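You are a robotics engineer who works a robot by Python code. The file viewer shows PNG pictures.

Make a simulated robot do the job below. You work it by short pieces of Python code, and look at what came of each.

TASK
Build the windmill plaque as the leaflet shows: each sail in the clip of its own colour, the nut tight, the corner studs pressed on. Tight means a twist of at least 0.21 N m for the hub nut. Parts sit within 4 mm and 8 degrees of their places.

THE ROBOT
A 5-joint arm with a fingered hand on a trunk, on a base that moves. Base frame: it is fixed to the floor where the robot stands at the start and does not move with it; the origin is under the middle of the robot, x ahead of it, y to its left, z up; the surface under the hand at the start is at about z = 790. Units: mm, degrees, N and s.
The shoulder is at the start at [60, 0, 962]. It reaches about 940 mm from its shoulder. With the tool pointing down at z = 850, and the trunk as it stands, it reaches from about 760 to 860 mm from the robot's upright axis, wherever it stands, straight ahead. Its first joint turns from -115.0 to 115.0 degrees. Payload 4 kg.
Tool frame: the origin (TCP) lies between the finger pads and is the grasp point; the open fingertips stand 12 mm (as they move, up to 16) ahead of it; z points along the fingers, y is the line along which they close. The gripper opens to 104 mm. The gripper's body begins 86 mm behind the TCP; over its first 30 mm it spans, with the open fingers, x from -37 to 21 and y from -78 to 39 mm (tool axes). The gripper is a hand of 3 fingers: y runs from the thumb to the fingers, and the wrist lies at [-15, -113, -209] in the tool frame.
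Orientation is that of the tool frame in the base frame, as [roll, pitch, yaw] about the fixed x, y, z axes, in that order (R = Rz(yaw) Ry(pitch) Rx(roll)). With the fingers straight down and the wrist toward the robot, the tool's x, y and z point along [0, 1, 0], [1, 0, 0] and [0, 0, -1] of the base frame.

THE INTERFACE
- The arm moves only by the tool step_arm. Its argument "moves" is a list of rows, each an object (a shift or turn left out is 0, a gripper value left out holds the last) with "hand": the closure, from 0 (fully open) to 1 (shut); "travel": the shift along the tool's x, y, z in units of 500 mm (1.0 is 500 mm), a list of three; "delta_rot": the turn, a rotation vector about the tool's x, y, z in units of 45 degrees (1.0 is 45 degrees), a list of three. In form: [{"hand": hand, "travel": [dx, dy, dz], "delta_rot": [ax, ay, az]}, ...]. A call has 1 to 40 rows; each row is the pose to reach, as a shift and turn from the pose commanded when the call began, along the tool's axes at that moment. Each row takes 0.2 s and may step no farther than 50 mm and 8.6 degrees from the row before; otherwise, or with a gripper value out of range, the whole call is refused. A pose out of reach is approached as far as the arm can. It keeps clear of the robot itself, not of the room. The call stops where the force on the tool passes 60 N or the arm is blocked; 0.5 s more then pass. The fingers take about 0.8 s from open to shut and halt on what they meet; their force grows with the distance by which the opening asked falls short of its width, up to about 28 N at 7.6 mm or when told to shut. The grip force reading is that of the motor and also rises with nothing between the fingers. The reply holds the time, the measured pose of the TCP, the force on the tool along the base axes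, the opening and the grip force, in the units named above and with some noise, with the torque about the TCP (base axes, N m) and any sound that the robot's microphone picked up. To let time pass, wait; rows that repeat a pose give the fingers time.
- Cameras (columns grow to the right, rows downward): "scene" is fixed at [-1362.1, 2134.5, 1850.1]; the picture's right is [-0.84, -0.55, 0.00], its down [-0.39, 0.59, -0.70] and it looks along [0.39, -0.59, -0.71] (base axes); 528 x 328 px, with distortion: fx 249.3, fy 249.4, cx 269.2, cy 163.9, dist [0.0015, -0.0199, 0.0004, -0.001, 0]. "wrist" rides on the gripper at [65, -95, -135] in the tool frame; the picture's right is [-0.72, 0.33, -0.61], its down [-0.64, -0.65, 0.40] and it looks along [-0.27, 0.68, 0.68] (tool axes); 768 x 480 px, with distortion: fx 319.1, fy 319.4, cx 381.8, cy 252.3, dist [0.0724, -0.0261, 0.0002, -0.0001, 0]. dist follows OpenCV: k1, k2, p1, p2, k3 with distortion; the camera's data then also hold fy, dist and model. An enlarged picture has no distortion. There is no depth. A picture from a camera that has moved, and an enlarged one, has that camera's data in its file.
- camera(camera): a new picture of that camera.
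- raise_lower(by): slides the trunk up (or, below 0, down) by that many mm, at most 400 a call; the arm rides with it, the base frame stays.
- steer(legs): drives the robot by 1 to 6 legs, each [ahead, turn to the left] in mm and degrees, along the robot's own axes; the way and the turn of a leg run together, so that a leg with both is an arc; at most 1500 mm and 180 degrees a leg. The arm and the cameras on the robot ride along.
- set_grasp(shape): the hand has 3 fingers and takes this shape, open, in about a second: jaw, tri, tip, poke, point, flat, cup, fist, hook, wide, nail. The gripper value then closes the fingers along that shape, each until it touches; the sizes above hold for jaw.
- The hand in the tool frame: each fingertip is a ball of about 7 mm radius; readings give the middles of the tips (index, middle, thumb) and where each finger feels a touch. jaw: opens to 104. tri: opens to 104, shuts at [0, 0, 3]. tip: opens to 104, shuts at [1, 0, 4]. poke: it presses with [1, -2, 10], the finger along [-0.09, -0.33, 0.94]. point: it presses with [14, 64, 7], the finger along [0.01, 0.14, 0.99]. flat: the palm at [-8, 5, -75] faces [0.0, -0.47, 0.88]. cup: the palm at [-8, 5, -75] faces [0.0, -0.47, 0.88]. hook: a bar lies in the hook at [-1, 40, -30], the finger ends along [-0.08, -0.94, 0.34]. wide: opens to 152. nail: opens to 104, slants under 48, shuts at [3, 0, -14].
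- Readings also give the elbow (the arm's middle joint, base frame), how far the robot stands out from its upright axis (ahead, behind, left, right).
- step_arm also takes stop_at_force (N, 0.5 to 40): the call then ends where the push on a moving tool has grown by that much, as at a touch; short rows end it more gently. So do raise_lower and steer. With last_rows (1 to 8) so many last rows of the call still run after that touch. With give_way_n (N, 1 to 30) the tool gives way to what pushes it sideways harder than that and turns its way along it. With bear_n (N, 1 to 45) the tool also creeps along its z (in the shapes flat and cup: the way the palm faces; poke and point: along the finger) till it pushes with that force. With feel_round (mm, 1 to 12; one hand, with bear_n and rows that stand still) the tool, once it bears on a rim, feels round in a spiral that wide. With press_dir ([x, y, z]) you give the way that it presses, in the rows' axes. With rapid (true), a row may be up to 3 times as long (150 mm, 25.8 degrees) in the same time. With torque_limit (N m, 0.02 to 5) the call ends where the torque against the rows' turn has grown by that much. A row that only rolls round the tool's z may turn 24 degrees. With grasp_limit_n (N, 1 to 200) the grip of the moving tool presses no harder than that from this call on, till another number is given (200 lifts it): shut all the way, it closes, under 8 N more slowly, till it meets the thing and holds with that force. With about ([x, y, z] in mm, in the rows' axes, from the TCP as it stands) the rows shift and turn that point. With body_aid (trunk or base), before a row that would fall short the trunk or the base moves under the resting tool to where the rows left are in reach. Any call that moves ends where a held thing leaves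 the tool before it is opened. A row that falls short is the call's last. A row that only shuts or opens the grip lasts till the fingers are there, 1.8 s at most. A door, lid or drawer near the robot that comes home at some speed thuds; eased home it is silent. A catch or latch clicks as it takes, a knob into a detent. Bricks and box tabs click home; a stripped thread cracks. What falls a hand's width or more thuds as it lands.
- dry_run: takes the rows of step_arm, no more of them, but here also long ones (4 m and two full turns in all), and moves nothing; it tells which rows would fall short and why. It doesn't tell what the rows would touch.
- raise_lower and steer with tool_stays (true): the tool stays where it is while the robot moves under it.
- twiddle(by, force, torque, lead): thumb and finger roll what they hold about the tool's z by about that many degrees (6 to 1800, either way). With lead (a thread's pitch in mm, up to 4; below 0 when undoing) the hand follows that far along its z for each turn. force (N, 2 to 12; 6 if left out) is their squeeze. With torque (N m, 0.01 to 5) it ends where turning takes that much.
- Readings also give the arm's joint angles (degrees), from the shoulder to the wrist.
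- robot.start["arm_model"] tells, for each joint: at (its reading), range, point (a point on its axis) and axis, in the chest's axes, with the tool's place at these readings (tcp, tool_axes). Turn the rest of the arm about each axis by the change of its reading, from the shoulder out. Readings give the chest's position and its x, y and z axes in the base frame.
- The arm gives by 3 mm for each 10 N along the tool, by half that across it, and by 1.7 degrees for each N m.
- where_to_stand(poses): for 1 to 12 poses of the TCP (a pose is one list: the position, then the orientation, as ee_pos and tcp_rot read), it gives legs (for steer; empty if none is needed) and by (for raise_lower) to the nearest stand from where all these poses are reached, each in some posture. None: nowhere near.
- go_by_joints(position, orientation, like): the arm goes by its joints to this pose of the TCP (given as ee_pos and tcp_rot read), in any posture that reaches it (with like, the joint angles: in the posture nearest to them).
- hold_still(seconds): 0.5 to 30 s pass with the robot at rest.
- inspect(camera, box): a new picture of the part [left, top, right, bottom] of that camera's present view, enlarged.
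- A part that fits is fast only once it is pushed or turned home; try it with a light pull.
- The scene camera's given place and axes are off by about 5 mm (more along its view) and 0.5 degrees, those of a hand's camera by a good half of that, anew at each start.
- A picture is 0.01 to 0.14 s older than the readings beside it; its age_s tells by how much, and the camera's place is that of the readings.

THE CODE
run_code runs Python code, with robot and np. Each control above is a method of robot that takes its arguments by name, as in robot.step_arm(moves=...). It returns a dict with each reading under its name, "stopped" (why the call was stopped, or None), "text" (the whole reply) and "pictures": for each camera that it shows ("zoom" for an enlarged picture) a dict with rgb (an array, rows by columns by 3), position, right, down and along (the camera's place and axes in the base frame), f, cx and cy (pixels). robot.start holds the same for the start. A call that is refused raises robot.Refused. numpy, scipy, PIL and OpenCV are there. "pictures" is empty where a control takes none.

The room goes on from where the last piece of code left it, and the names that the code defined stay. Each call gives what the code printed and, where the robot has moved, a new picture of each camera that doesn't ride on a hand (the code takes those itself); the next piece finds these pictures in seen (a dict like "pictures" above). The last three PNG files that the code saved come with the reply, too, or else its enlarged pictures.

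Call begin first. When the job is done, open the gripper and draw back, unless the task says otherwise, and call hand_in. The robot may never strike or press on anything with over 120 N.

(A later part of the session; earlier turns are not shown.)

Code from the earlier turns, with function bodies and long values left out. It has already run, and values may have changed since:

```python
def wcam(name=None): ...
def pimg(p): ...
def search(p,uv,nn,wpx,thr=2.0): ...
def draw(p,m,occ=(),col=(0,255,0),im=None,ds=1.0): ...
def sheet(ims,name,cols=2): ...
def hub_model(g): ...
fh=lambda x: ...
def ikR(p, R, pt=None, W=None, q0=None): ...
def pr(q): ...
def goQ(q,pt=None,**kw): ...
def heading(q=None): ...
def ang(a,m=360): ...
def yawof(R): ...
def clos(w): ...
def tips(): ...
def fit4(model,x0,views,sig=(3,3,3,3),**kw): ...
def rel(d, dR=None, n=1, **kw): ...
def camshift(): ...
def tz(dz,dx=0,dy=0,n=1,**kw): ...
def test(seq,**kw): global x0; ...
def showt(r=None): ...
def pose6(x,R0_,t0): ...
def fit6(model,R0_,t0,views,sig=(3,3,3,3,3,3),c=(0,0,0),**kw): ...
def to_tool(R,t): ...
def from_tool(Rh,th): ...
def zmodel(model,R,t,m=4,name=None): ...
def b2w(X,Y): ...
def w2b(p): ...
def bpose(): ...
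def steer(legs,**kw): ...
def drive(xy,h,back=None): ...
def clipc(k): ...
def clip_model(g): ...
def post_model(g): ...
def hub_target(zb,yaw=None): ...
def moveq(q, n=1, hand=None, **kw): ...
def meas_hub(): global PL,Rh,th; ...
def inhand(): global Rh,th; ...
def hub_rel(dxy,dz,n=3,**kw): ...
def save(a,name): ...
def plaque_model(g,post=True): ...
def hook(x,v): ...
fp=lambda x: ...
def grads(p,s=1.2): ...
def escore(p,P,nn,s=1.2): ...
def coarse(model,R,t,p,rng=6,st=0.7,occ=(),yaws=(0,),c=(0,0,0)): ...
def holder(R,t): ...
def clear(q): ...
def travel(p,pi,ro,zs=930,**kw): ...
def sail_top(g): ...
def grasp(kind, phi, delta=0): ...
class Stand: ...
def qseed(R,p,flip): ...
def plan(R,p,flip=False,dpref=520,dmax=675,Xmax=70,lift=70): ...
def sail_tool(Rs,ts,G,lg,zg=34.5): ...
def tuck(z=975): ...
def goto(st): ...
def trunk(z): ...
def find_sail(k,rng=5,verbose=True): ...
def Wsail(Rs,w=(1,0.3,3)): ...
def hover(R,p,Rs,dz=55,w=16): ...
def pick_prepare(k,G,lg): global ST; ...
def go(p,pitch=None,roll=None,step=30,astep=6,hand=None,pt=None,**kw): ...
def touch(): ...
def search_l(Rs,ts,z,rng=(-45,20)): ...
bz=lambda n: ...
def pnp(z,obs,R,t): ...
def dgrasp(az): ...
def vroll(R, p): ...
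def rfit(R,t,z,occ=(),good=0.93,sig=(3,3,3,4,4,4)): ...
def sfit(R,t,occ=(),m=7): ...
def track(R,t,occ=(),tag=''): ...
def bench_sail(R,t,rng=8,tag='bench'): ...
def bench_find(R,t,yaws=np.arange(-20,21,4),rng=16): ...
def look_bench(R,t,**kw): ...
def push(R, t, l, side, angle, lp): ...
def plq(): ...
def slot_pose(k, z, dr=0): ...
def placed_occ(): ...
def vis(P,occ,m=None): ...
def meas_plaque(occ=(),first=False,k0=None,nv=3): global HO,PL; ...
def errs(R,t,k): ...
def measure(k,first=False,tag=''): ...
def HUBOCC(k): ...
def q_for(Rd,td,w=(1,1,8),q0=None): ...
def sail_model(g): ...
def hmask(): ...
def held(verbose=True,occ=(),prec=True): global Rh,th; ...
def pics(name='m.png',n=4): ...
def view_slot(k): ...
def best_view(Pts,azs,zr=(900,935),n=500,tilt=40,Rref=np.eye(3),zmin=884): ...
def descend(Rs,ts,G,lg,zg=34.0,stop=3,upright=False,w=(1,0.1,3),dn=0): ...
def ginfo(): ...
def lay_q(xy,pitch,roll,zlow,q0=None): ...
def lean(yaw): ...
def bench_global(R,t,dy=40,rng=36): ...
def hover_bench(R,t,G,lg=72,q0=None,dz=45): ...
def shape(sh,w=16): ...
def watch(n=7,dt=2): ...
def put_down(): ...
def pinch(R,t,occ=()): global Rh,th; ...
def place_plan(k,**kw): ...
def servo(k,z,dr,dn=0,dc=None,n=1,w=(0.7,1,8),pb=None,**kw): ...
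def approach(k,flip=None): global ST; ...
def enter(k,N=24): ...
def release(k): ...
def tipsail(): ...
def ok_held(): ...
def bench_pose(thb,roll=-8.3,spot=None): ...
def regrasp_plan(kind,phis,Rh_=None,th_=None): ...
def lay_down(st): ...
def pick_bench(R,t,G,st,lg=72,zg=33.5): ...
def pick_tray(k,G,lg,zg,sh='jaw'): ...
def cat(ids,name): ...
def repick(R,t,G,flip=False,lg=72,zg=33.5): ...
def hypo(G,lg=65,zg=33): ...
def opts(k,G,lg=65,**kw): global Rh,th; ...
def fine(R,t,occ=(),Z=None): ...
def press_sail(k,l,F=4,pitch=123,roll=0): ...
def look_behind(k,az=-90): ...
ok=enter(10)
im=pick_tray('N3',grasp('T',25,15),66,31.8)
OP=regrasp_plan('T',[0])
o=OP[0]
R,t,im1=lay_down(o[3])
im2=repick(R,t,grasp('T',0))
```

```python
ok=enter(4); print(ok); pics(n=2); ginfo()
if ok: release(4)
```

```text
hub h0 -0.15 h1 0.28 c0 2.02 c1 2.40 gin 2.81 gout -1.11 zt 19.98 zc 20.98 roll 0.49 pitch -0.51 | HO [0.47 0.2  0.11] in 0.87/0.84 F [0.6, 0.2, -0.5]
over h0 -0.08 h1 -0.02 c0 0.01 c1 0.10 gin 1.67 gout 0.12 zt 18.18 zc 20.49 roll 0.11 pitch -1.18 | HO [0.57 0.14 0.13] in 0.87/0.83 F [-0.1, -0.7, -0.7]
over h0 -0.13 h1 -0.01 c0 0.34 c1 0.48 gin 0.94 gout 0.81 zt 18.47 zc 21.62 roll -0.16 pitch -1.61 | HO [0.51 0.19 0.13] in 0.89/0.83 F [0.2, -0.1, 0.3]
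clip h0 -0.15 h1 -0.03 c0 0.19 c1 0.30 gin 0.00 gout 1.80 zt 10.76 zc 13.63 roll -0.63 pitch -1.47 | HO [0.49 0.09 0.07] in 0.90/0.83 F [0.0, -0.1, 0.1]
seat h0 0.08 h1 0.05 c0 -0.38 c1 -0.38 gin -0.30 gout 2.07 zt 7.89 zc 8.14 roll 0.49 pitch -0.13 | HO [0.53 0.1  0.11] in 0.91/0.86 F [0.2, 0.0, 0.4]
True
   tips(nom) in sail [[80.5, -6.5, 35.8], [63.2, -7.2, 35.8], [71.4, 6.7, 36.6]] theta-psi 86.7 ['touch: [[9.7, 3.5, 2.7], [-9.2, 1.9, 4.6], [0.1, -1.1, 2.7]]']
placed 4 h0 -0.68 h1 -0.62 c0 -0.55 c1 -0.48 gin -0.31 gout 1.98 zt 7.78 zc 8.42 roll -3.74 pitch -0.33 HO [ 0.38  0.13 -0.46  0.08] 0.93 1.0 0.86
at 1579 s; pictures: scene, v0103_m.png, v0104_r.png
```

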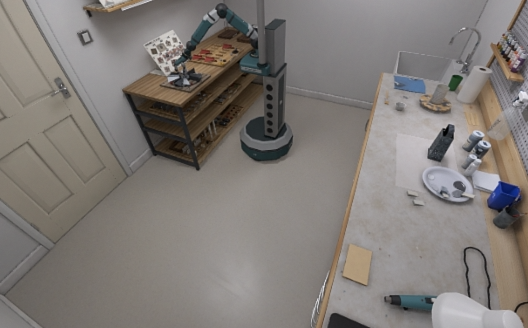

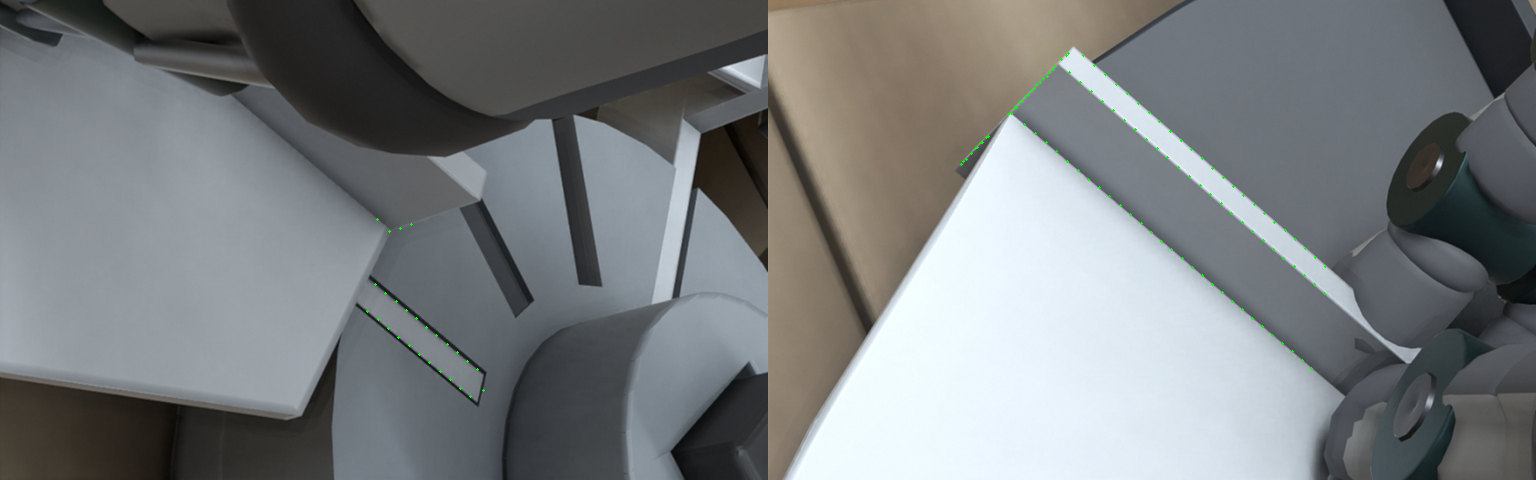

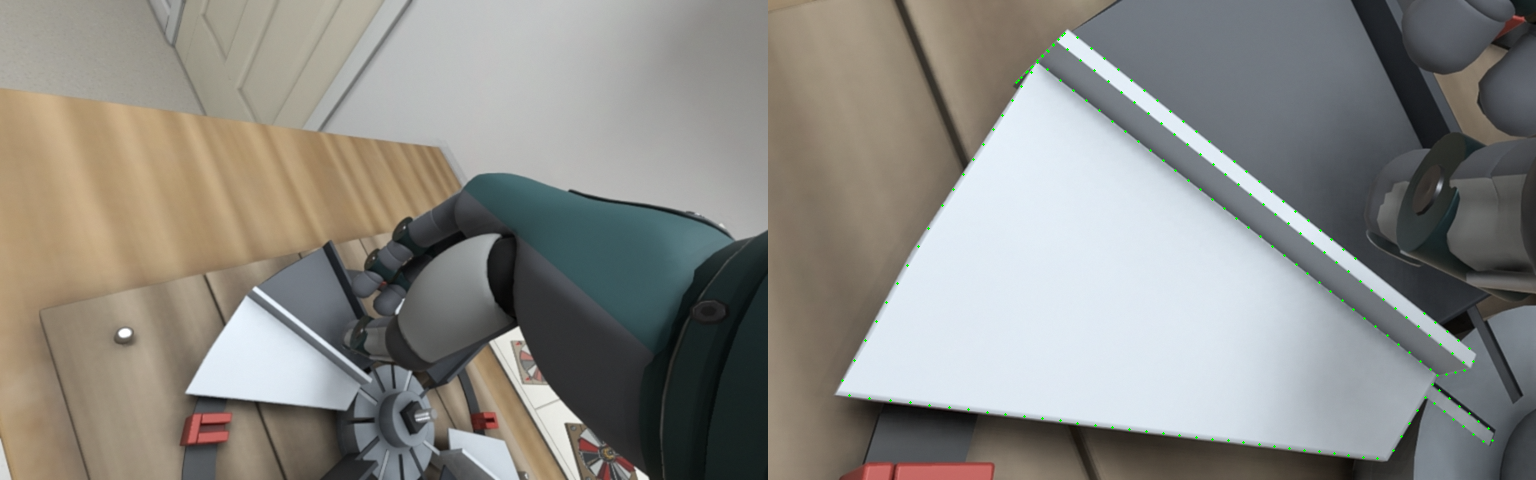

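```python
def fetch(key,kind,phi,k,zg=33.5,zt=31.8):
    far=key[0]=='F'
    im=pick_tray(key,grasp('T',29 if far else 25,15),62 if far else 66,zt); ok_held()
    OP=regrasp_plan(kind,[phi]); o=OP[0]; print(o)
    R,t,im1=lay_down(o[3])
    im2=repick(R,t,grasp(kind,phi),o[6],zg=zg); ginfo()
    print([(s,round(s.psi),s.d,s.q.round()) if s else None for s in place_plan(k)])
    sheet([im,im1,im2,wcam()],'p.png')
fetch('F0','T',0,2,zg=33.0)
```

```text
Stand(b=[ 59. 821.] h=0.0 z=1110) -44.819436752907336 [44.82 76.71 38.78 30.65 57.2 ]
base [-133.2   808.6     9.36] bench frame [ 12.1  819.41]
  in [ 60.   819.12]
err [ 0.   -0.04  0.  ]
F0 [593.84 397.2  796.16] [-2.17 -0.09 11.37] 0.98 0.012 211
down: tips [[66.5, -15.3, 30.5], [52.4, -12.8, 22.5], [61.7, 15.1, 37.2]] [ 0.03 -0.39  0.  ] False [-0.9, 0.3, 0.1] []
down moved [ 0.02 -0.1   0.49] rpy [-2.46 -0.64 11.52] in 0.95 tips [[66.5, -15.3, 29.9], [52.3, -12.7, 22.1], [61.8, 15.1, 36.8]] w 13.8 0.0
pinched moved [-0.28 -0.34 -0.83] rpy [ 2.74 -1.16 11.67] in 0.98 tips [[66.8, -5.7, 33.3], [52.0, -7.4, 24.8], [62.2, 6.5, 34.7]] w 6.7 10.2
['touch: [[5.1, 2.7, 3.6], [-11.1, 4.8, 4.3], [1.3, -0.5, 1.0]]']
   tips(nom) in sail [[66.7, -6.7, 32.8], [52.0, -4.9, 25.3], [61.0, 6.8, 34.4]] theta-psi 49.8 ['touch: [[5.1, 2.7, 3.6], [-11.1, 4.8, 4.3], [1.3, -0.5, 1.0]]']
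None
held: shift [ 0.84  1.21 -1.8 ] turn [7.05 2.49 0.93] rpy [ 9.72  1.15 12.78] in 0.96 w 5.1 10.2 F [0.6, -0.2, -0.9]
   tips(nom) in sail [[65.1, -6.1, 35.5], [50.7, -5.0, 27.2], [59.5, 7.7, 35.1]] theta-psi 53.7 ['touch: [[5.8, 3.7, 3.5], [-10.6, 4.0, 3.1], [0.3, -0.6, 2.8]]']
(np.float64(4.798283354124385), 36, 0, Stand(b=[-182.  650.] h=0.0 z=1110), Stand(b=[  19. 1022.] h=0.0 z=1110), False, False)
base [-296.4   609.5    10.91] bench frame [-183.78  652.36]
held: shift [ 0.77  0.48 -0.3 ] turn [0.61 0.59 0.07] rpy [10.4   1.78 14.57] in 0.96 w 2.9 9.5 F [0.1, 1.4, -0.1]
   tips(nom) in sail [[64.1, -6.4, 35.8], [49.9, -5.4, 27.4], [58.6, 7.3, 35.3]] theta-psi 53.7 ['touch: [[5.9, 2.4, 2.7], [-12.7, 4.0, 3.5], [1.0, -0.9, 2.5]]']
lay [ 21.59  50.19 102.65 -20.21  45.48] (np.float64(812.5422743529203), np.float64(236.90525355503))
held: shift [-0.46  0.45  0.44] turn [-0.04  0.4   0.08] rpy [-5.47  0.1  45.87] in 0.99 w 3.3 10.4 F [0.0, 0.7, -0.2]
bench [367.18 488.32 789.88] [447.85 415.59] [-8.23  0.42 49.05] 0.94
Stand(b=[ 18. 975.] h=0.0 z=1110) -51.56299023961037 [ 51.56  51.84  93.99 -11.07  -0.6 ]
base [-156.1   961.3     9.43] bench frame [ 16.6  973.75]
hover err [-0.   -0.14  0.  ]
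bench [366.71 488.66 790.48] [447.45 416.  ] [-8.36  0.37 48.96] 0.94
down: tips [[82.0, -16.0, 33.7], [63.6, -15.4, 33.0], [73.2, 16.0, 34.1]] [-0.   -0.18  0.  ] False [0.3, -1.3, 0.2] []
down moved [ 0.21  0.54 -0.54] rpy [-8.23  0.28 48.95] in 0.94 tips [[81.9, -16.5, 34.2], [63.5, -15.9, 33.6], [73.0, 15.5, 34.6]] w 15.3 0.3
pinched moved [ 0.4  -2.09  0.88] rpy [-9.48 -0.51 50.13] in 0.92 tips [[81.7, -6.1, 33.0], [64.7, -6.1, 32.9], [72.9, 7.5, 33.6]] w 0.0 10.3
['touch: [[9.1, 0.6, 4.0], [-8.1, 2.3, 4.0], [0.0, -1.5, 3.5]]']
held: shift [0.05 1.05 1.14] turn [ 0.46 -0.05  0.05] rpy [-8.93 -0.56 50.19] in 0.92 w 0.0 9.7 F [0.4, -0.5, 0.2]
   tips(nom) in sail [[81.1, -8.3, 32.3], [63.8, -8.0, 32.8], [72.8, 5.3, 34.1]] theta-psi 92.2 ['touch: [[7.3, 0.2, 4.3], [-7.3, 1.5, 4.6], [-0.7, -2.3, 2.5]]']
held: shift [-0.26 -0.21 -0.25] turn [ 0.12  0.22 -0.14] rpy [-8.9  -0.36 50.01] in 0.91 w 0.0 10.1 F [0.0, -1.0, 0.1]
   tips(nom) in sail [[81.3, -8.0, 32.6], [64.0, -7.8, 33.0], [73.0, 5.6, 34.3]] theta-psi 91.7 ['touch: [[7.7, 1.3, 3.8], [-8.0, 2.2, 4.2], [-0.3, -1.4, 3.0]]']
[(Stand(b=[ -14. 1112.] h=0.0 z=1110), -30, np.int64(520), array([30., 45., 96.,  2.,  1.])), None]
at 1655 s; pictures: scene, v0105_p.png
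```

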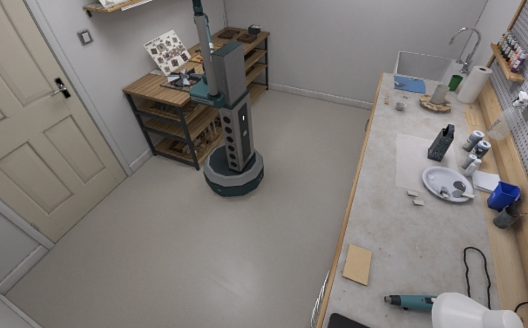

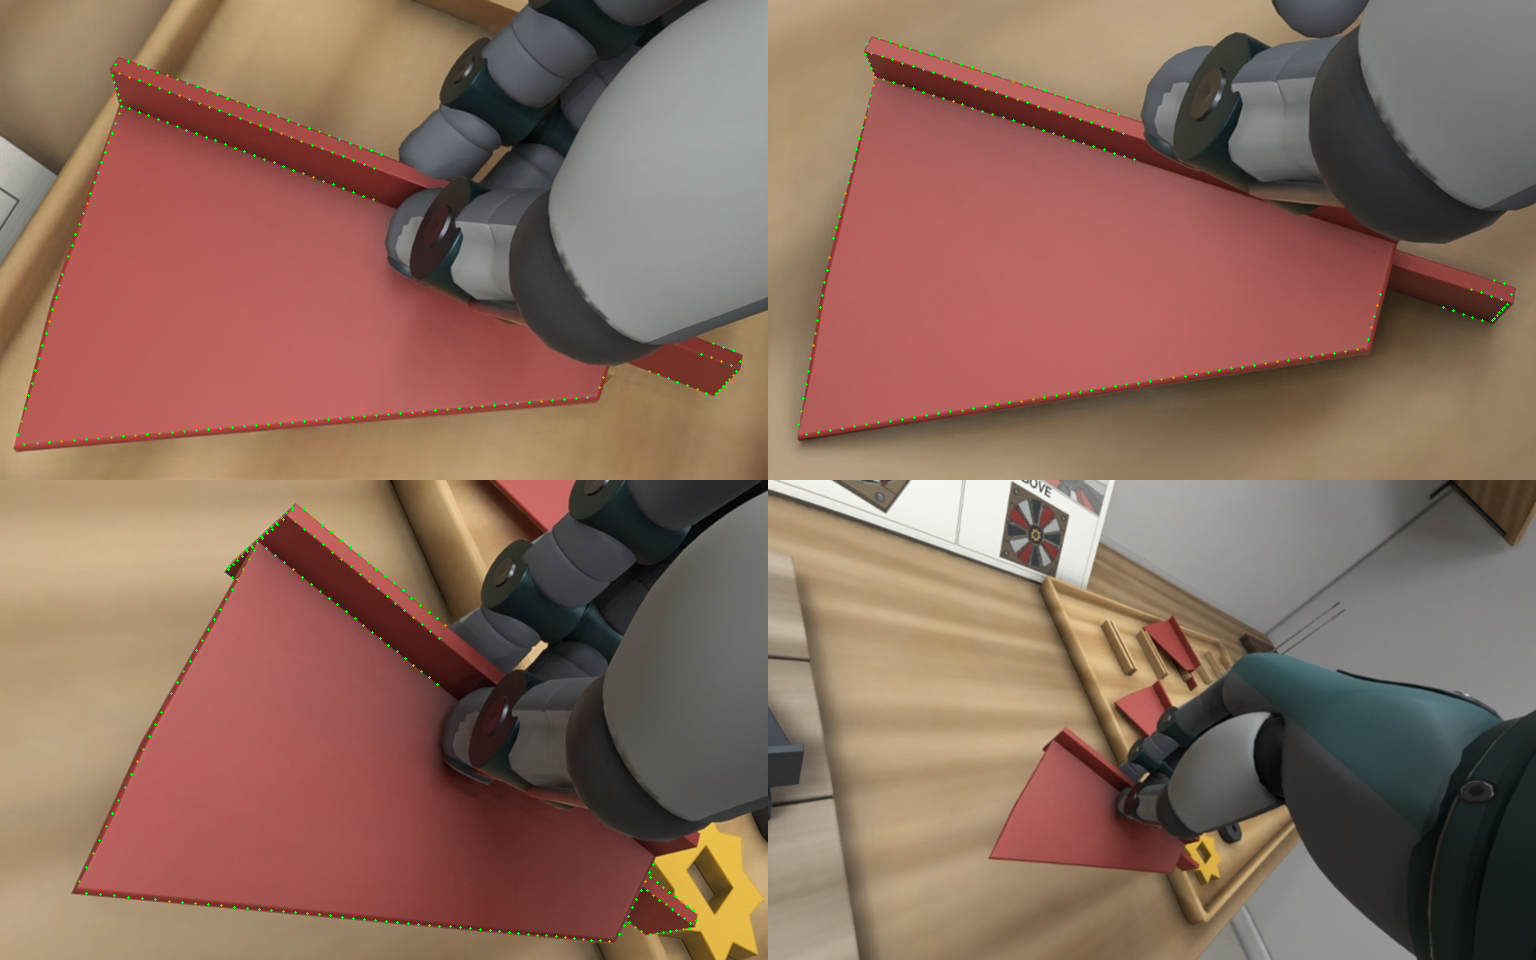

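```python
approach(2,0); pics(); ginfo()
```

```text
Stand(b=[ -14. 1112.] h=0.0 z=1110) -29.7 [29.69 45.03 95.67  2.41  0.83]
base [-209.9  1086.8    10.38] bench frame [ -14.13 1106.79]
held: shift [ 0.32 -0.27 -0.12] turn [ 0.89  0.56 -1.01] rpy [-7.82 -0.09 49.78] in 0.9 w 0.0 10.2 F [1.1, -0.5, 0.5]
held: shift [-0.12  0.15  0.18] turn [ 0.36  0.33 -0.42] rpy [ 0.35 -0.18 70.24] in 0.93 w 0.0 9.8 F [0.2, -0.5, -0.1]
 h0 -1.63 h1 -1.78 c0 -2.34 c1 -2.43 gin 5.91 gout -4.26 zt 80.40 zc 80.29 roll 0.49 pitch 0.06 | HO [ 0.08 -0.1   0.12] in 0.92/0.88 F [0.2, -0.5, -0.1]
ik err [-0.04  1.85 -0.02]
   tips(nom) in sail [[81.1, -6.9, 33.5], [63.8, -7.1, 33.6], [72.5, 6.6, 34.7]] theta-psi 88.7 ['touch: [[9.4, 2.1, 3.5], [-7.9, 1.7, 4.0], [1.1, -0.6, 3.4]]']
 h0 0.09 h1 0.09 c0 0.12 c1 0.15 gin 2.58 gout -0.86 zt 42.69 zc 41.50 roll -0.31 pitch 0.61 | HO [ 0.15 -0.22  0.11] in 0.91/0.91 F [0.1, -0.2, 0.3]
 h0 -0.56 h1 -0.62 c0 -1.01 c1 -1.03 gin 2.24 gout -0.34 zt 27.42 zc 26.40 roll 0.00 pitch 0.52 | HO [ 0.14 -0.42  0.11] in 0.91/0.90 F [0.3, 0.2, -0.2]
   tips(nom) in sail [[81.1, -7.0, 33.3], [63.8, -7.2, 33.4], [72.4, 6.4, 34.6]] theta-psi 88.7 ['touch: [[8.2, 2.0, 3.5], [-8.4, 1.9, 3.9], [0.8, -1.0, 3.7]]']
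at 1671 s; pictures: scene, v0106_m.png
```

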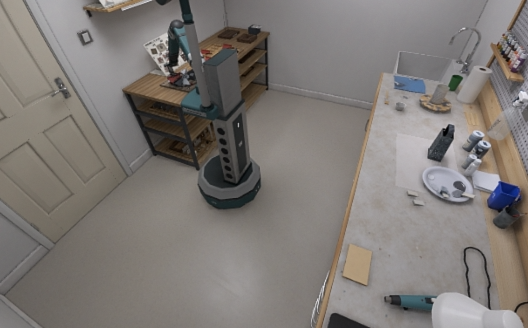

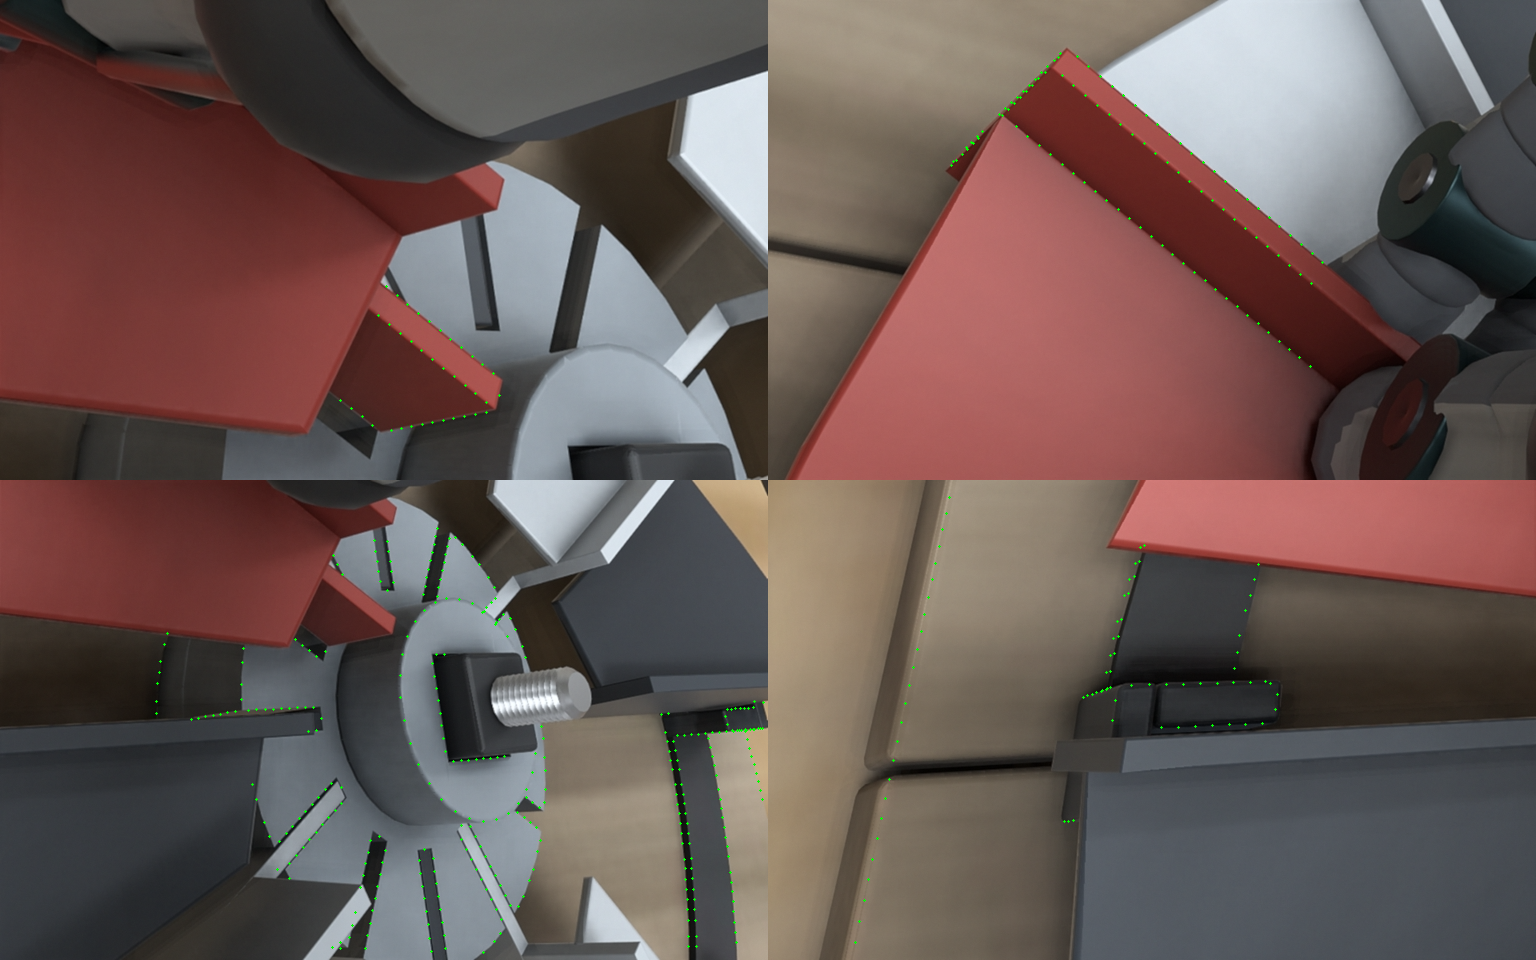

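```python
ok=enter(2); print(ok); pics(n=2); ginfo()
if ok: release(2)
```

```text
hub h0 -0.44 h1 -0.46 c0 -0.67 c1 -0.66 gin 2.63 gout -0.70 zt 20.92 zc 19.20 roll 0.21 pitch 0.88 | HO [ 0.16 -0.46  0.11] in 0.92/0.91 F [0.5, -0.3, -0.1]
over h0 0.17 h1 0.41 c0 1.31 c1 1.53 gin 1.76 gout 0.26 zt 21.38 zc 19.62 roll -0.18 pitch 0.90 | HO [ 0.18 -0.55  0.1 ] in 0.93/0.90 F [-0.4, -0.3, 0.0]
over h0 -0.38 h1 -0.44 c0 -1.09 c1 -1.12 gin -1.01 gout 3.18 zt 20.81 zc 19.21 roll 0.02 pitch 0.82 | HO [ 0.16 -0.73  0.06] in 0.91/0.91 F [-0.1, 0.3, 0.1]
over h0 0.39 h1 0.36 c0 -0.06 c1 -0.07 gin 2.13 gout -0.14 zt 22.88 zc 21.52 roll 0.03 pitch 0.70 | HO [ 0.14 -0.53  0.06] in 0.93/0.92 F [0.1, 1.3, 1.0]
hub h0 -0.36 h1 -0.29 c0 -0.32 c1 -0.25 gin 1.38 gout 0.80 zt 20.30 zc 18.53 roll 0.22 pitch 0.90 | HO [ 0.13 -0.74  0.07] in 0.93/0.89 F [0.9, 0.5, 0.1]
   (force stop)
clip h0 -0.73 h1 -0.68 c0 -0.82 c1 -0.76 gin 3.92 gout -1.51 zt 11.22 zc 17.21 roll -1.05 pitch -3.07 | HO [ 0.16 -0.84  0.08] in 0.90/0.89 F [-0.1, -0.6, 0.7]
over h0 -0.21 h1 -0.11 c0 0.04 c1 0.14 gin 0.50 gout 1.71 zt 15.05 zc 17.26 roll -1.12 pitch -1.13 | HO [ 0.14 -0.76  0.07] in 0.90/0.90 F [0.3, -0.4, 0.2]
clip h0 -0.43 h1 -0.41 c0 -0.42 c1 -0.38 gin 0.48 gout 1.67 zt 12.41 zc 13.54 roll 0.02 pitch -0.58 | HO [ 0.   -0.63  0.11] in 0.90/0.92 F [0.4, -0.5, -0.2]
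seat h0 -0.37 h1 -0.34 c0 -0.49 c1 -0.45 gin 0.50 gout 1.63 zt 7.38 zc 8.72 roll -0.01 pitch -0.69 | HO [ 0.09 -0.65  0.07] in 0.90/0.92 F [-0.1, -0.1, -0.1]
True
   tips(nom) in sail [[81.2, -7.4, 32.8], [64.0, -7.8, 33.4], [72.5, 5.9, 34.9]] theta-psi 90.7 ['touch: [[8.3, 2.3, 3.3], [-7.1, 1.8, 4.0], [0.2, -0.8, 3.1]]']
placed 2 h0 -1.26 h1 -1.18 c0 -0.81 c1 -0.72 gin 0.51 gout 1.58 zt 6.06 zc 7.56 roll -3.38 pitch -0.76 HO [ 0.01 -0.55 -0.46  0.12] 0.92 0.96 0.91
at 1684 s; pictures: scene, v0107_m.png, v0108_r.png
```

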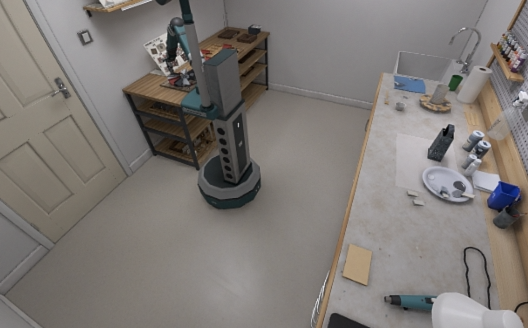

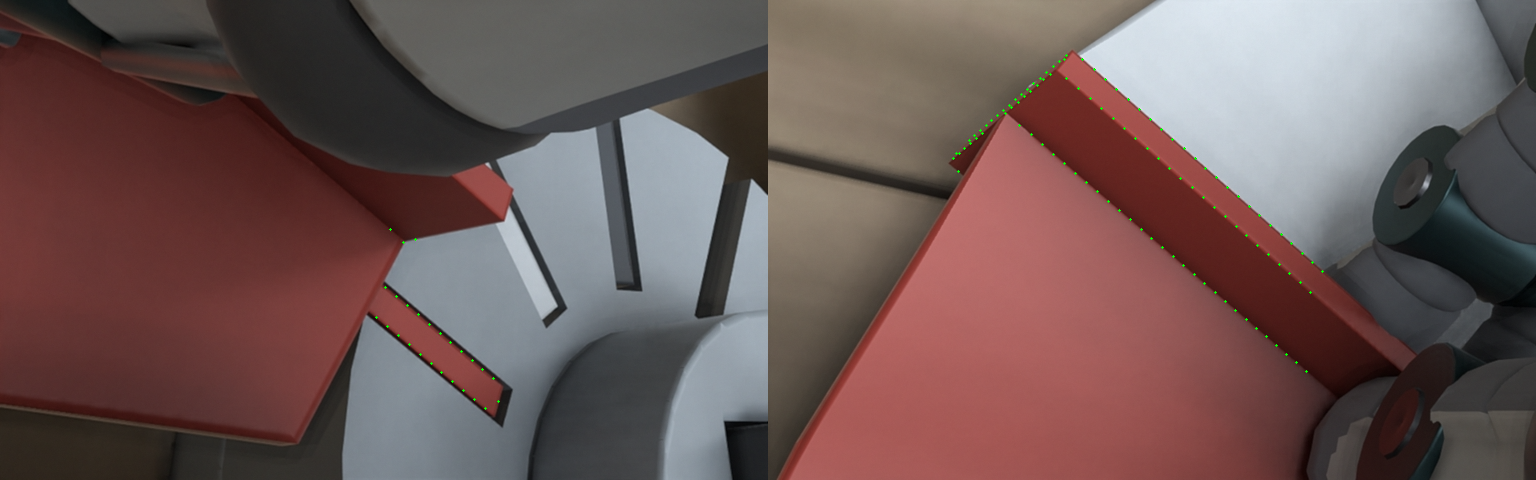

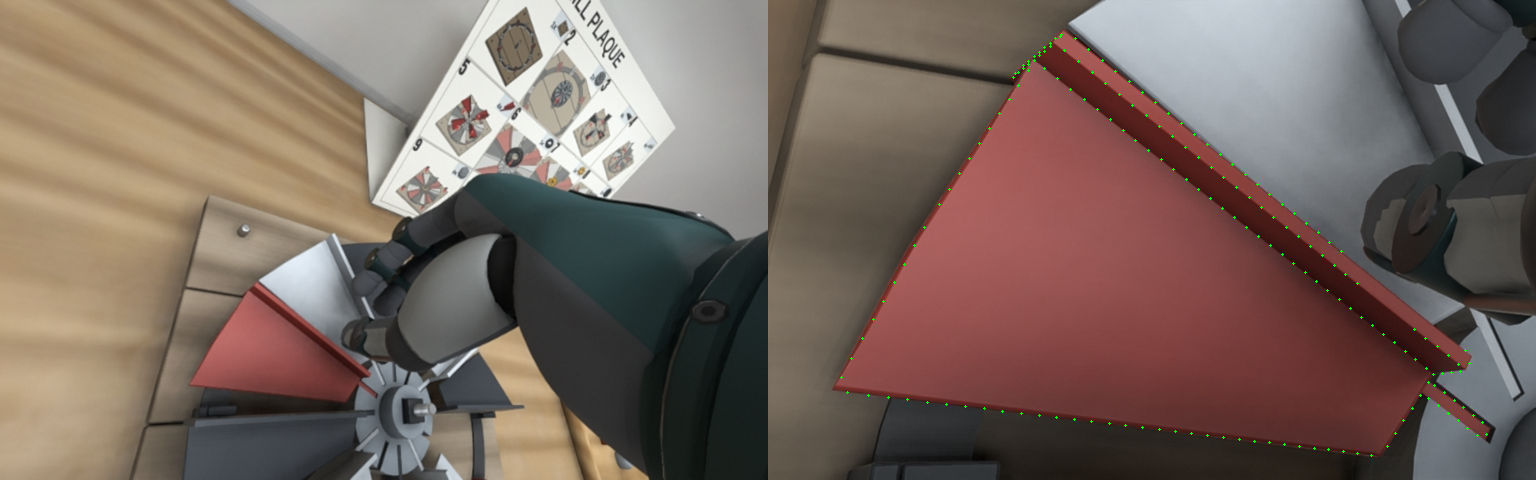

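```python
fetch('F2','F',0,8)
approach(8,0); pics(); ginfo()
```

```text
Stand(b=[ 62. 678.] h=0.0 z=1110) -44.819436752907336 [44.82 76.71 38.78 30.65 57.2 ]
base [-107.8   674.5     9.99] bench frame [ 13.35 682.93]
  in [ 63.41 683.88]
err [-0.03  0.33 -0.  ]
F2 [622.33 255.51 795.91] [-2.33 -0.06 11.41] 0.9 0.039 211
down: tips [[68.1, -15.9, 30.2], [52.5, -12.6, 22.3], [62.9, 14.6, 38.0]] [-0.01  0.11 -0.  ] False [0.3, -0.4, 0.1] []
down moved [-0.02 -0.35  0.61] rpy [-2.44 -0.62 11.49] in 0.97 tips [[68.2, -15.5, 29.6], [52.5, -12.2, 21.8], [63.1, 14.9, 37.5]] w 16.3 0.1
pinched moved [ 1.01 -1.42 -0.69] rpy [ 2.67  1.3  11.08] in 0.97 tips [[66.0, -6.1, 35.0], [51.2, -5.9, 24.4], [60.6, 6.7, 37.0]] w 7.4 10.0
['touch: [[4.8, 3.1, 3.6], [-11.4, 5.0, 5.0], [1.1, -0.3, -0.3]]']
   tips(nom) in sail [[66.1, -5.6, 34.1], [51.7, -4.0, 26.1], [60.2, 7.8, 35.5]] theta-psi 47.0 ['touch: [[4.8, 3.1, 3.6], [-11.4, 5.0, 5.0], [1.1, -0.3, -0.3]]']
None
held: shift [-0.16  1.24 -0.49] turn [ 6.26 -0.04  0.88] rpy [ 8.93  1.17 11.95] in 0.95 w 6.9 9.9 F [0.8, -0.6, 0.6]
   tips(nom) in sail [[66.2, -5.3, 35.2], [51.8, -4.3, 27.1], [60.5, 8.4, 35.1]] theta-psi 52.9 ['touch: [[6.3, 3.4, 3.0], [-11.0, 3.7, 4.0], [1.1, -0.6, 2.3]]']
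(np.float64(3.8329751948470006), -138, 0, Stand(b=[ 16. 620.] h=0.0 z=1110), Stand(b=[ 18. 895.] h=0.0 z=1110), True, False)
base [-94.   613.5   10.27] bench frame [ 16.13 620.45]
held: shift [-0.1   0.13  1.52] turn [ 0.74 -1.91 -0.07] rpy [ 9.79 -0.83 11.89] in 0.96 w 6.6 9.9 F [-0.2, 0.5, -0.8]
   tips(nom) in sail [[66.8, -5.2, 33.7], [52.1, -4.4, 26.1], [61.0, 8.4, 33.7]] theta-psi 55.1 ['touch: [[6.3, 3.6, 3.6], [-10.5, 5.3, 3.8], [0.2, 0.4, 3.2]]']
lay [  14.3    61.58   74.92   88.44 -137.96] (np.float64(810.493777022597), np.float64(179.72049290044745))
held: shift [ 0.67  0.46 -1.27] turn [ 2.73  2.72 -0.05] rpy [  -2.14    2.58 -126.31] in 1.0 w 6.1 10.1 F [0.0, -0.7, 0.2]
bench [420.74 613.67 790.84] [522.76 529.47] [  -8.36    0.96 -123.32] 0.97
Stand(b=[-14. 835.] h=0.0 z=1110) -41.753577560427914 [ 41.75  43.35 104.6    3.39   2.01]
base [-161.1   818.7     8.01] bench frame [-13.57 834.29]
hover err [-0.    0.15  0.  ]
bench [419.9  615.53 789.68] [522.26 531.44] [  -8.49    0.04 -122.8 ] 0.97
down: tips [[62.6, 12.5, 34.0], [80.7, 12.1, 34.1], [71.5, -18.8, 34.8]] [-0.    0.96  0.  ] False [-0.7, -0.8, -0.1] []
down moved [0.26 1.37 0.4 ] rpy [  -8.47    0.57 -122.68] in 0.96 tips [[62.3, 11.1, 33.6], [80.4, 10.7, 33.8], [71.1, -20.2, 34.5]] w 16.5 0.0
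pinched moved [ 0.13 -5.01 -0.81] rpy [  -8.48    0.01 -125.08] in 0.96 tips [[63.1, 6.1, 33.9], [80.6, 7.1, 34.0], [71.4, -6.2, 35.2]] w 0.0 10.4
['touch: [[9.4, 1.1, 3.7], [-9.3, 0.7, 6.2], [0.0, -2.0, 2.8]]']
held: shift [ 0.14 -0.38 -0.28] turn [-3.42 -0.88 -0.07] rpy [ -11.89   -0.82 -125.08] in 0.97 w 0.0 10.1 F [-0.5, -0.3, 0.4]
   tips(nom) in sail [[62.7, 7.3, 35.3], [80.0, 8.0, 35.1], [71.8, -5.9, 35.9]] theta-psi -94.1 ['touch: [[8.7, 1.7, 4.4], [-8.9, 1.3, 4.5], [0.3, -0.8, 3.4]]']
held: shift [ 0.04 -0.08 -0.01] turn [-0.59  0.15  0.06] rpy [ -12.41   -0.65 -125.05] in 0.99 w 0.0 9.4 F [0.8, 0.2, -0.5]
   tips(nom) in sail [[62.6, 7.2, 35.4], [79.9, 7.9, 35.2], [71.7, -6.0, 35.9]] theta-psi -93.8 ['touch: [[8.5, 1.9, 4.0], [-8.6, 1.0, 4.3], [0.2, -0.8, 3.4]]']
[(Stand(b=[-132.  935.] h=0.0 z=1110), -28, np.int64(520), array([28., 46., 96., -2., -0.])), None]
Stand(b=[-132.  935.] h=0.0 z=1110) -27.5 [27.54 45.64 95.58 -2.26 -0.04]
base [-298.    898.     10.01] bench frame [-134.27  936.58]
held: shift [-0.03 -0.39  0.63] turn [-0.02  0.22  0.23] rpy [ -12.52   -0.3  -123.04] in 0.97 w 0.0 10.3 F [0.0, -0.2, -0.9]
held: shift [ 0.09 -0.03  0.11] turn [-0.24  0.05 -0.03] rpy [   0.19   -0.82 -109.86] in 0.98 w 0.0 10.7 F [0.0, 0.2, -0.1]
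 h0 -0.11 h1 -0.24 c0 -0.45 c1 -0.53 gin 2.02 gout -0.11 zt 79.64 zc 81.24 roll 0.19 pitch -0.82 | HO [0.28 0.18 0.12] in 0.98/0.87 F [0.0, 0.2, -0.1]
ik err [-0.01  0.3   0.  ]
   tips(nom) in sail [[62.5, 7.6, 34.7], [79.8, 8.2, 34.6], [71.5, -5.7, 35.1]] theta-psi -93.2 ['touch: [[8.9, 1.8, 4.7], [-7.4, 1.1, 3.4], [-0.1, -2.3, 3.6]]']
 h0 -0.15 h1 -0.28 c0 -0.44 c1 -0.51 gin 4.71 gout -2.80 zt 41.89 zc 44.20 roll -0.01 pitch -1.18 | HO [0.26 0.18 0.15] in 0.98/0.87 F [0.5, 0.6, 0.1]
 h0 0.01 h1 -0.05 c0 0.13 c1 0.12 gin 3.45 gout -1.58 zt 27.72 zc 30.32 roll 0.07 pitch -1.33 | HO [0.19 0.16 0.17] in 0.91/0.86 F [-0.7, -0.5, 0.0]
   tips(nom) in sail [[62.5, 7.5, 34.7], [79.8, 8.2, 34.6], [71.6, -5.7, 35.2]] theta-psi -93.5 ['touch: [[8.9, 1.7, 2.5], [-7.9, 1.2, 3.5], [-0.2, -2.9, 3.2]]']
at 1788 s; pictures: scene, v0109_p.png, v0110_m.png
```

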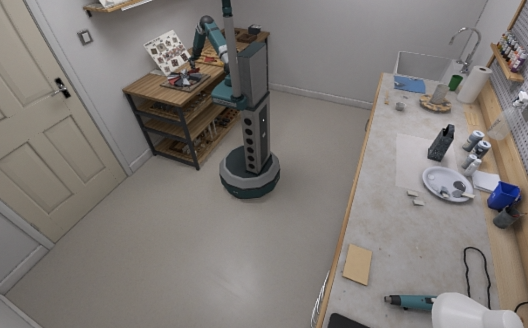

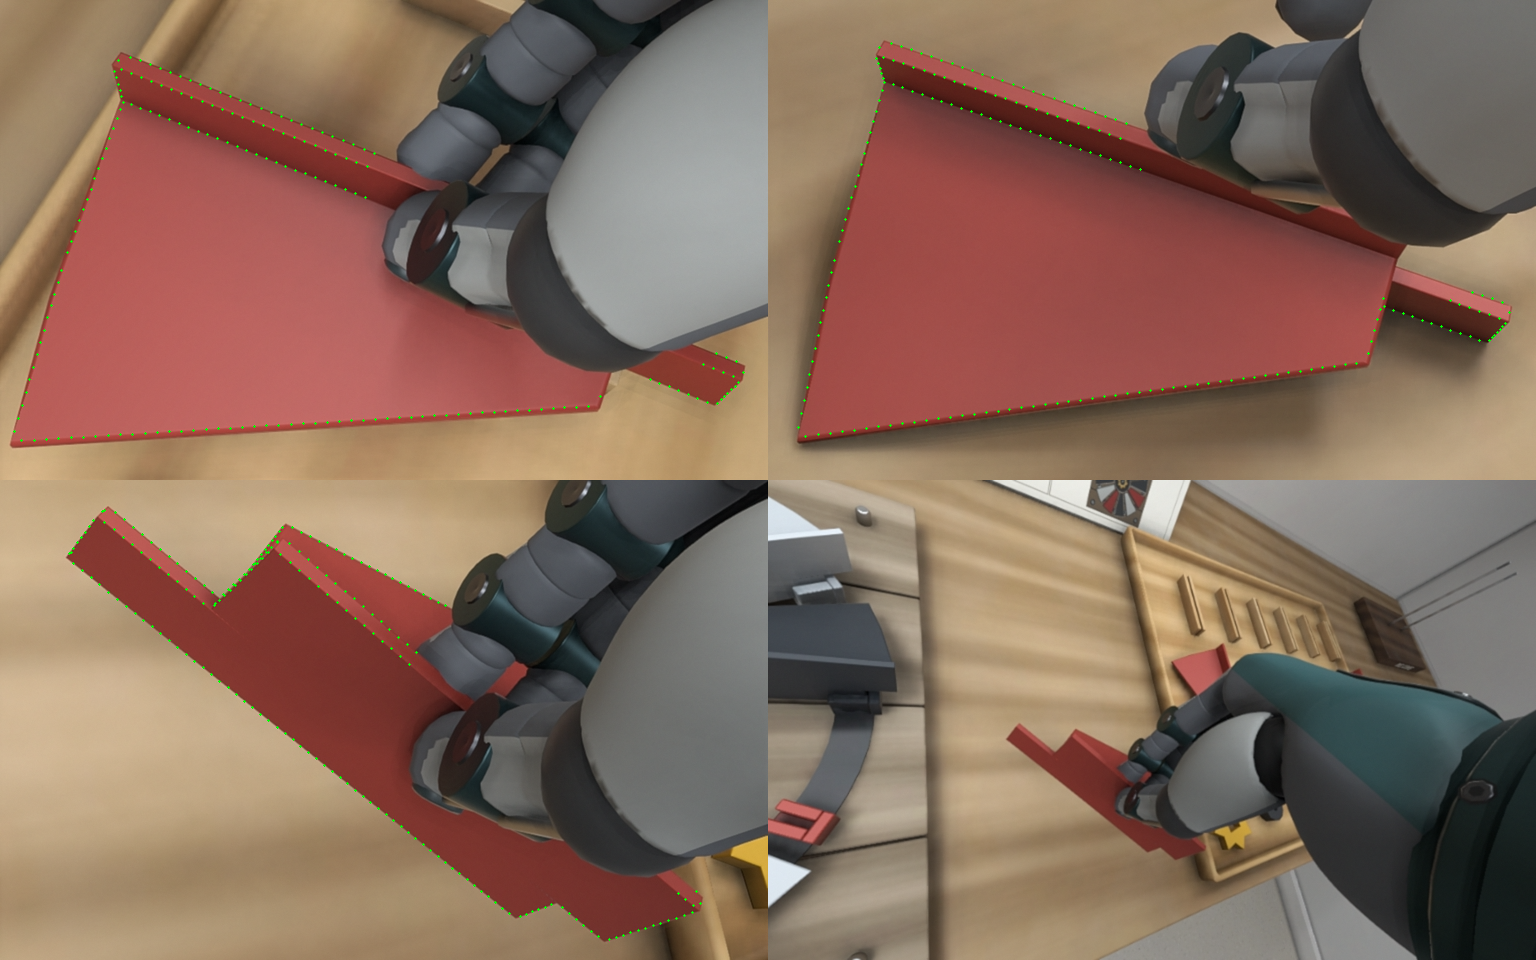

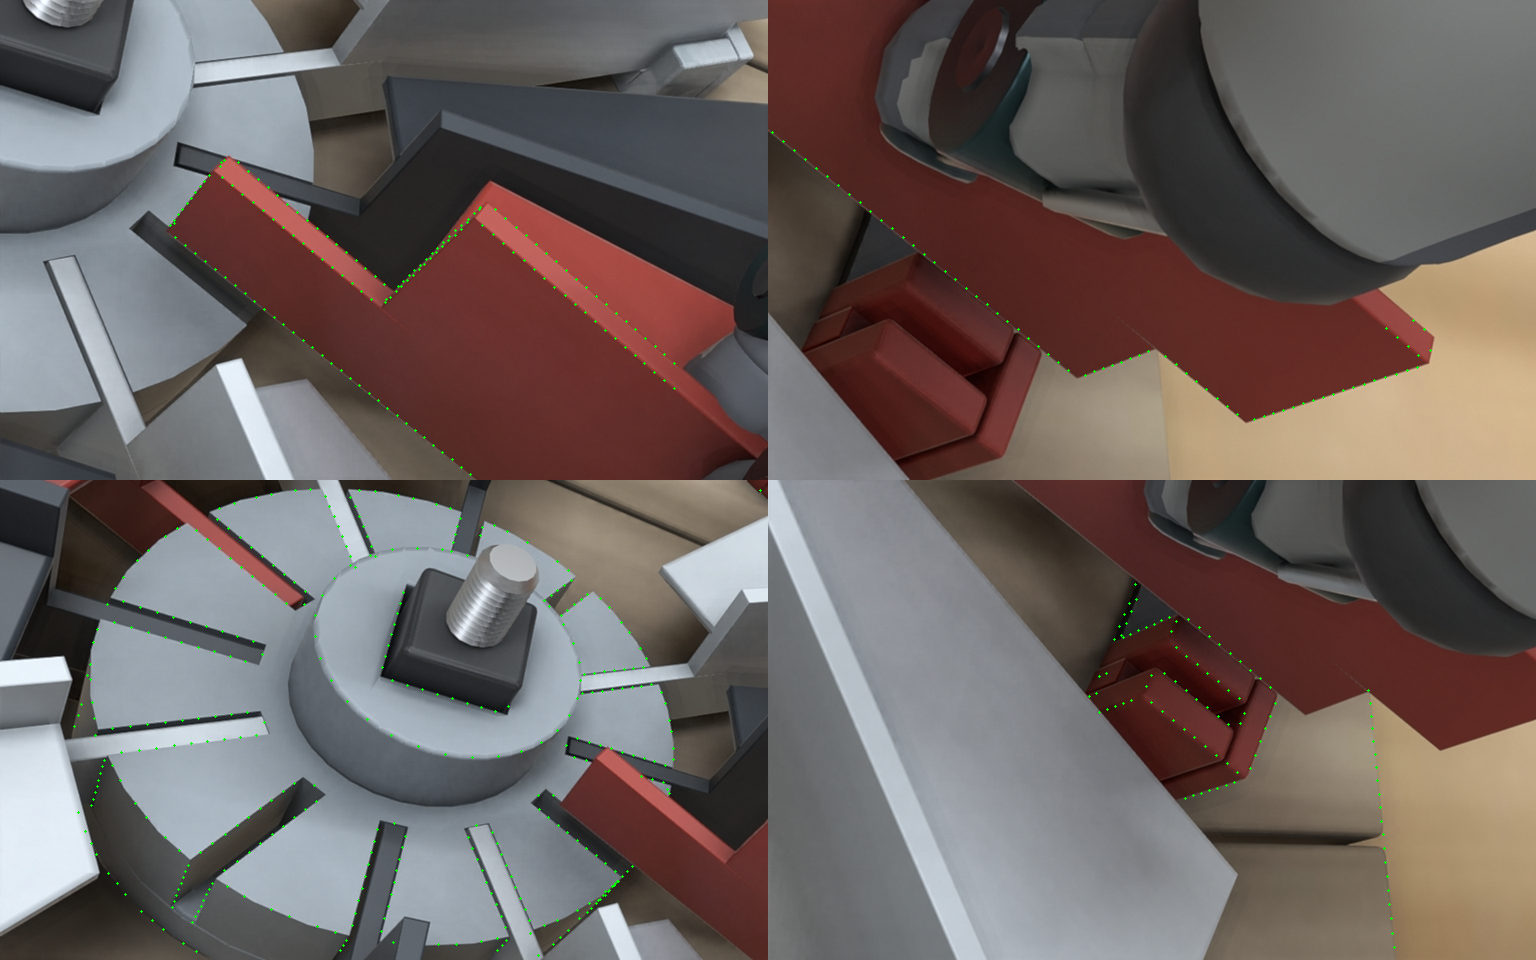

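```python
ok=enter(8); print(ok); pics(n=2); ginfo()
if ok: release(8)
```

```text
hub h0 0.51 h1 0.45 c0 0.64 c1 0.62 gin 2.51 gout -0.61 zt 20.00 zc 22.26 roll -0.24 pitch -1.15 | HO [0.29 0.15 0.16] in 0.93/0.84 F [0.5, 0.0, -0.6]
over h0 -0.28 h1 -0.42 c0 -0.66 c1 -0.74 gin 1.54 gout 0.41 zt 17.60 zc 19.50 roll 0.06 pitch -0.97 | HO [0.3  0.2  0.13] in 0.93/0.86 F [-0.6, -0.2, -0.2]
clip h0 -0.27 h1 -0.32 c0 -0.11 c1 -0.12 gin -0.13 gout 2.05 zt 12.10 zc 13.82 roll 0.43 pitch -0.88 | HO [0.29 0.19 0.14] in 0.94/0.87 F [0.8, 0.1, 0.0]
seat h0 0.05 h1 0.01 c0 0.27 c1 0.27 gin 1.03 gout 0.89 zt 7.48 zc 8.42 roll -0.69 pitch -0.48 | HO [0.3  0.19 0.13] in 0.93/0.86 F [-0.1, 0.5, -0.1]
True
   tips(nom) in sail [[62.5, 7.5, 34.7], [79.7, 8.1, 34.8], [71.5, -5.8, 35.2]] theta-psi -92.6 ['touch: [[8.8, 1.9, 3.0], [-8.6, 1.1, 2.5], [0.5, -1.2, 3.1]]']
placed 8 h0 -0.52 h1 -0.54 c0 -0.13 c1 -0.10 gin 0.38 gout 1.44 zt 7.28 zc 7.22 roll -3.70 pitch 0.03 HO [ 0.2   0.14 -0.46  0.18] 0.95 0.99 0.87
at 1796 s; pictures: scene, v0111_m.png, v0112_r.png
```

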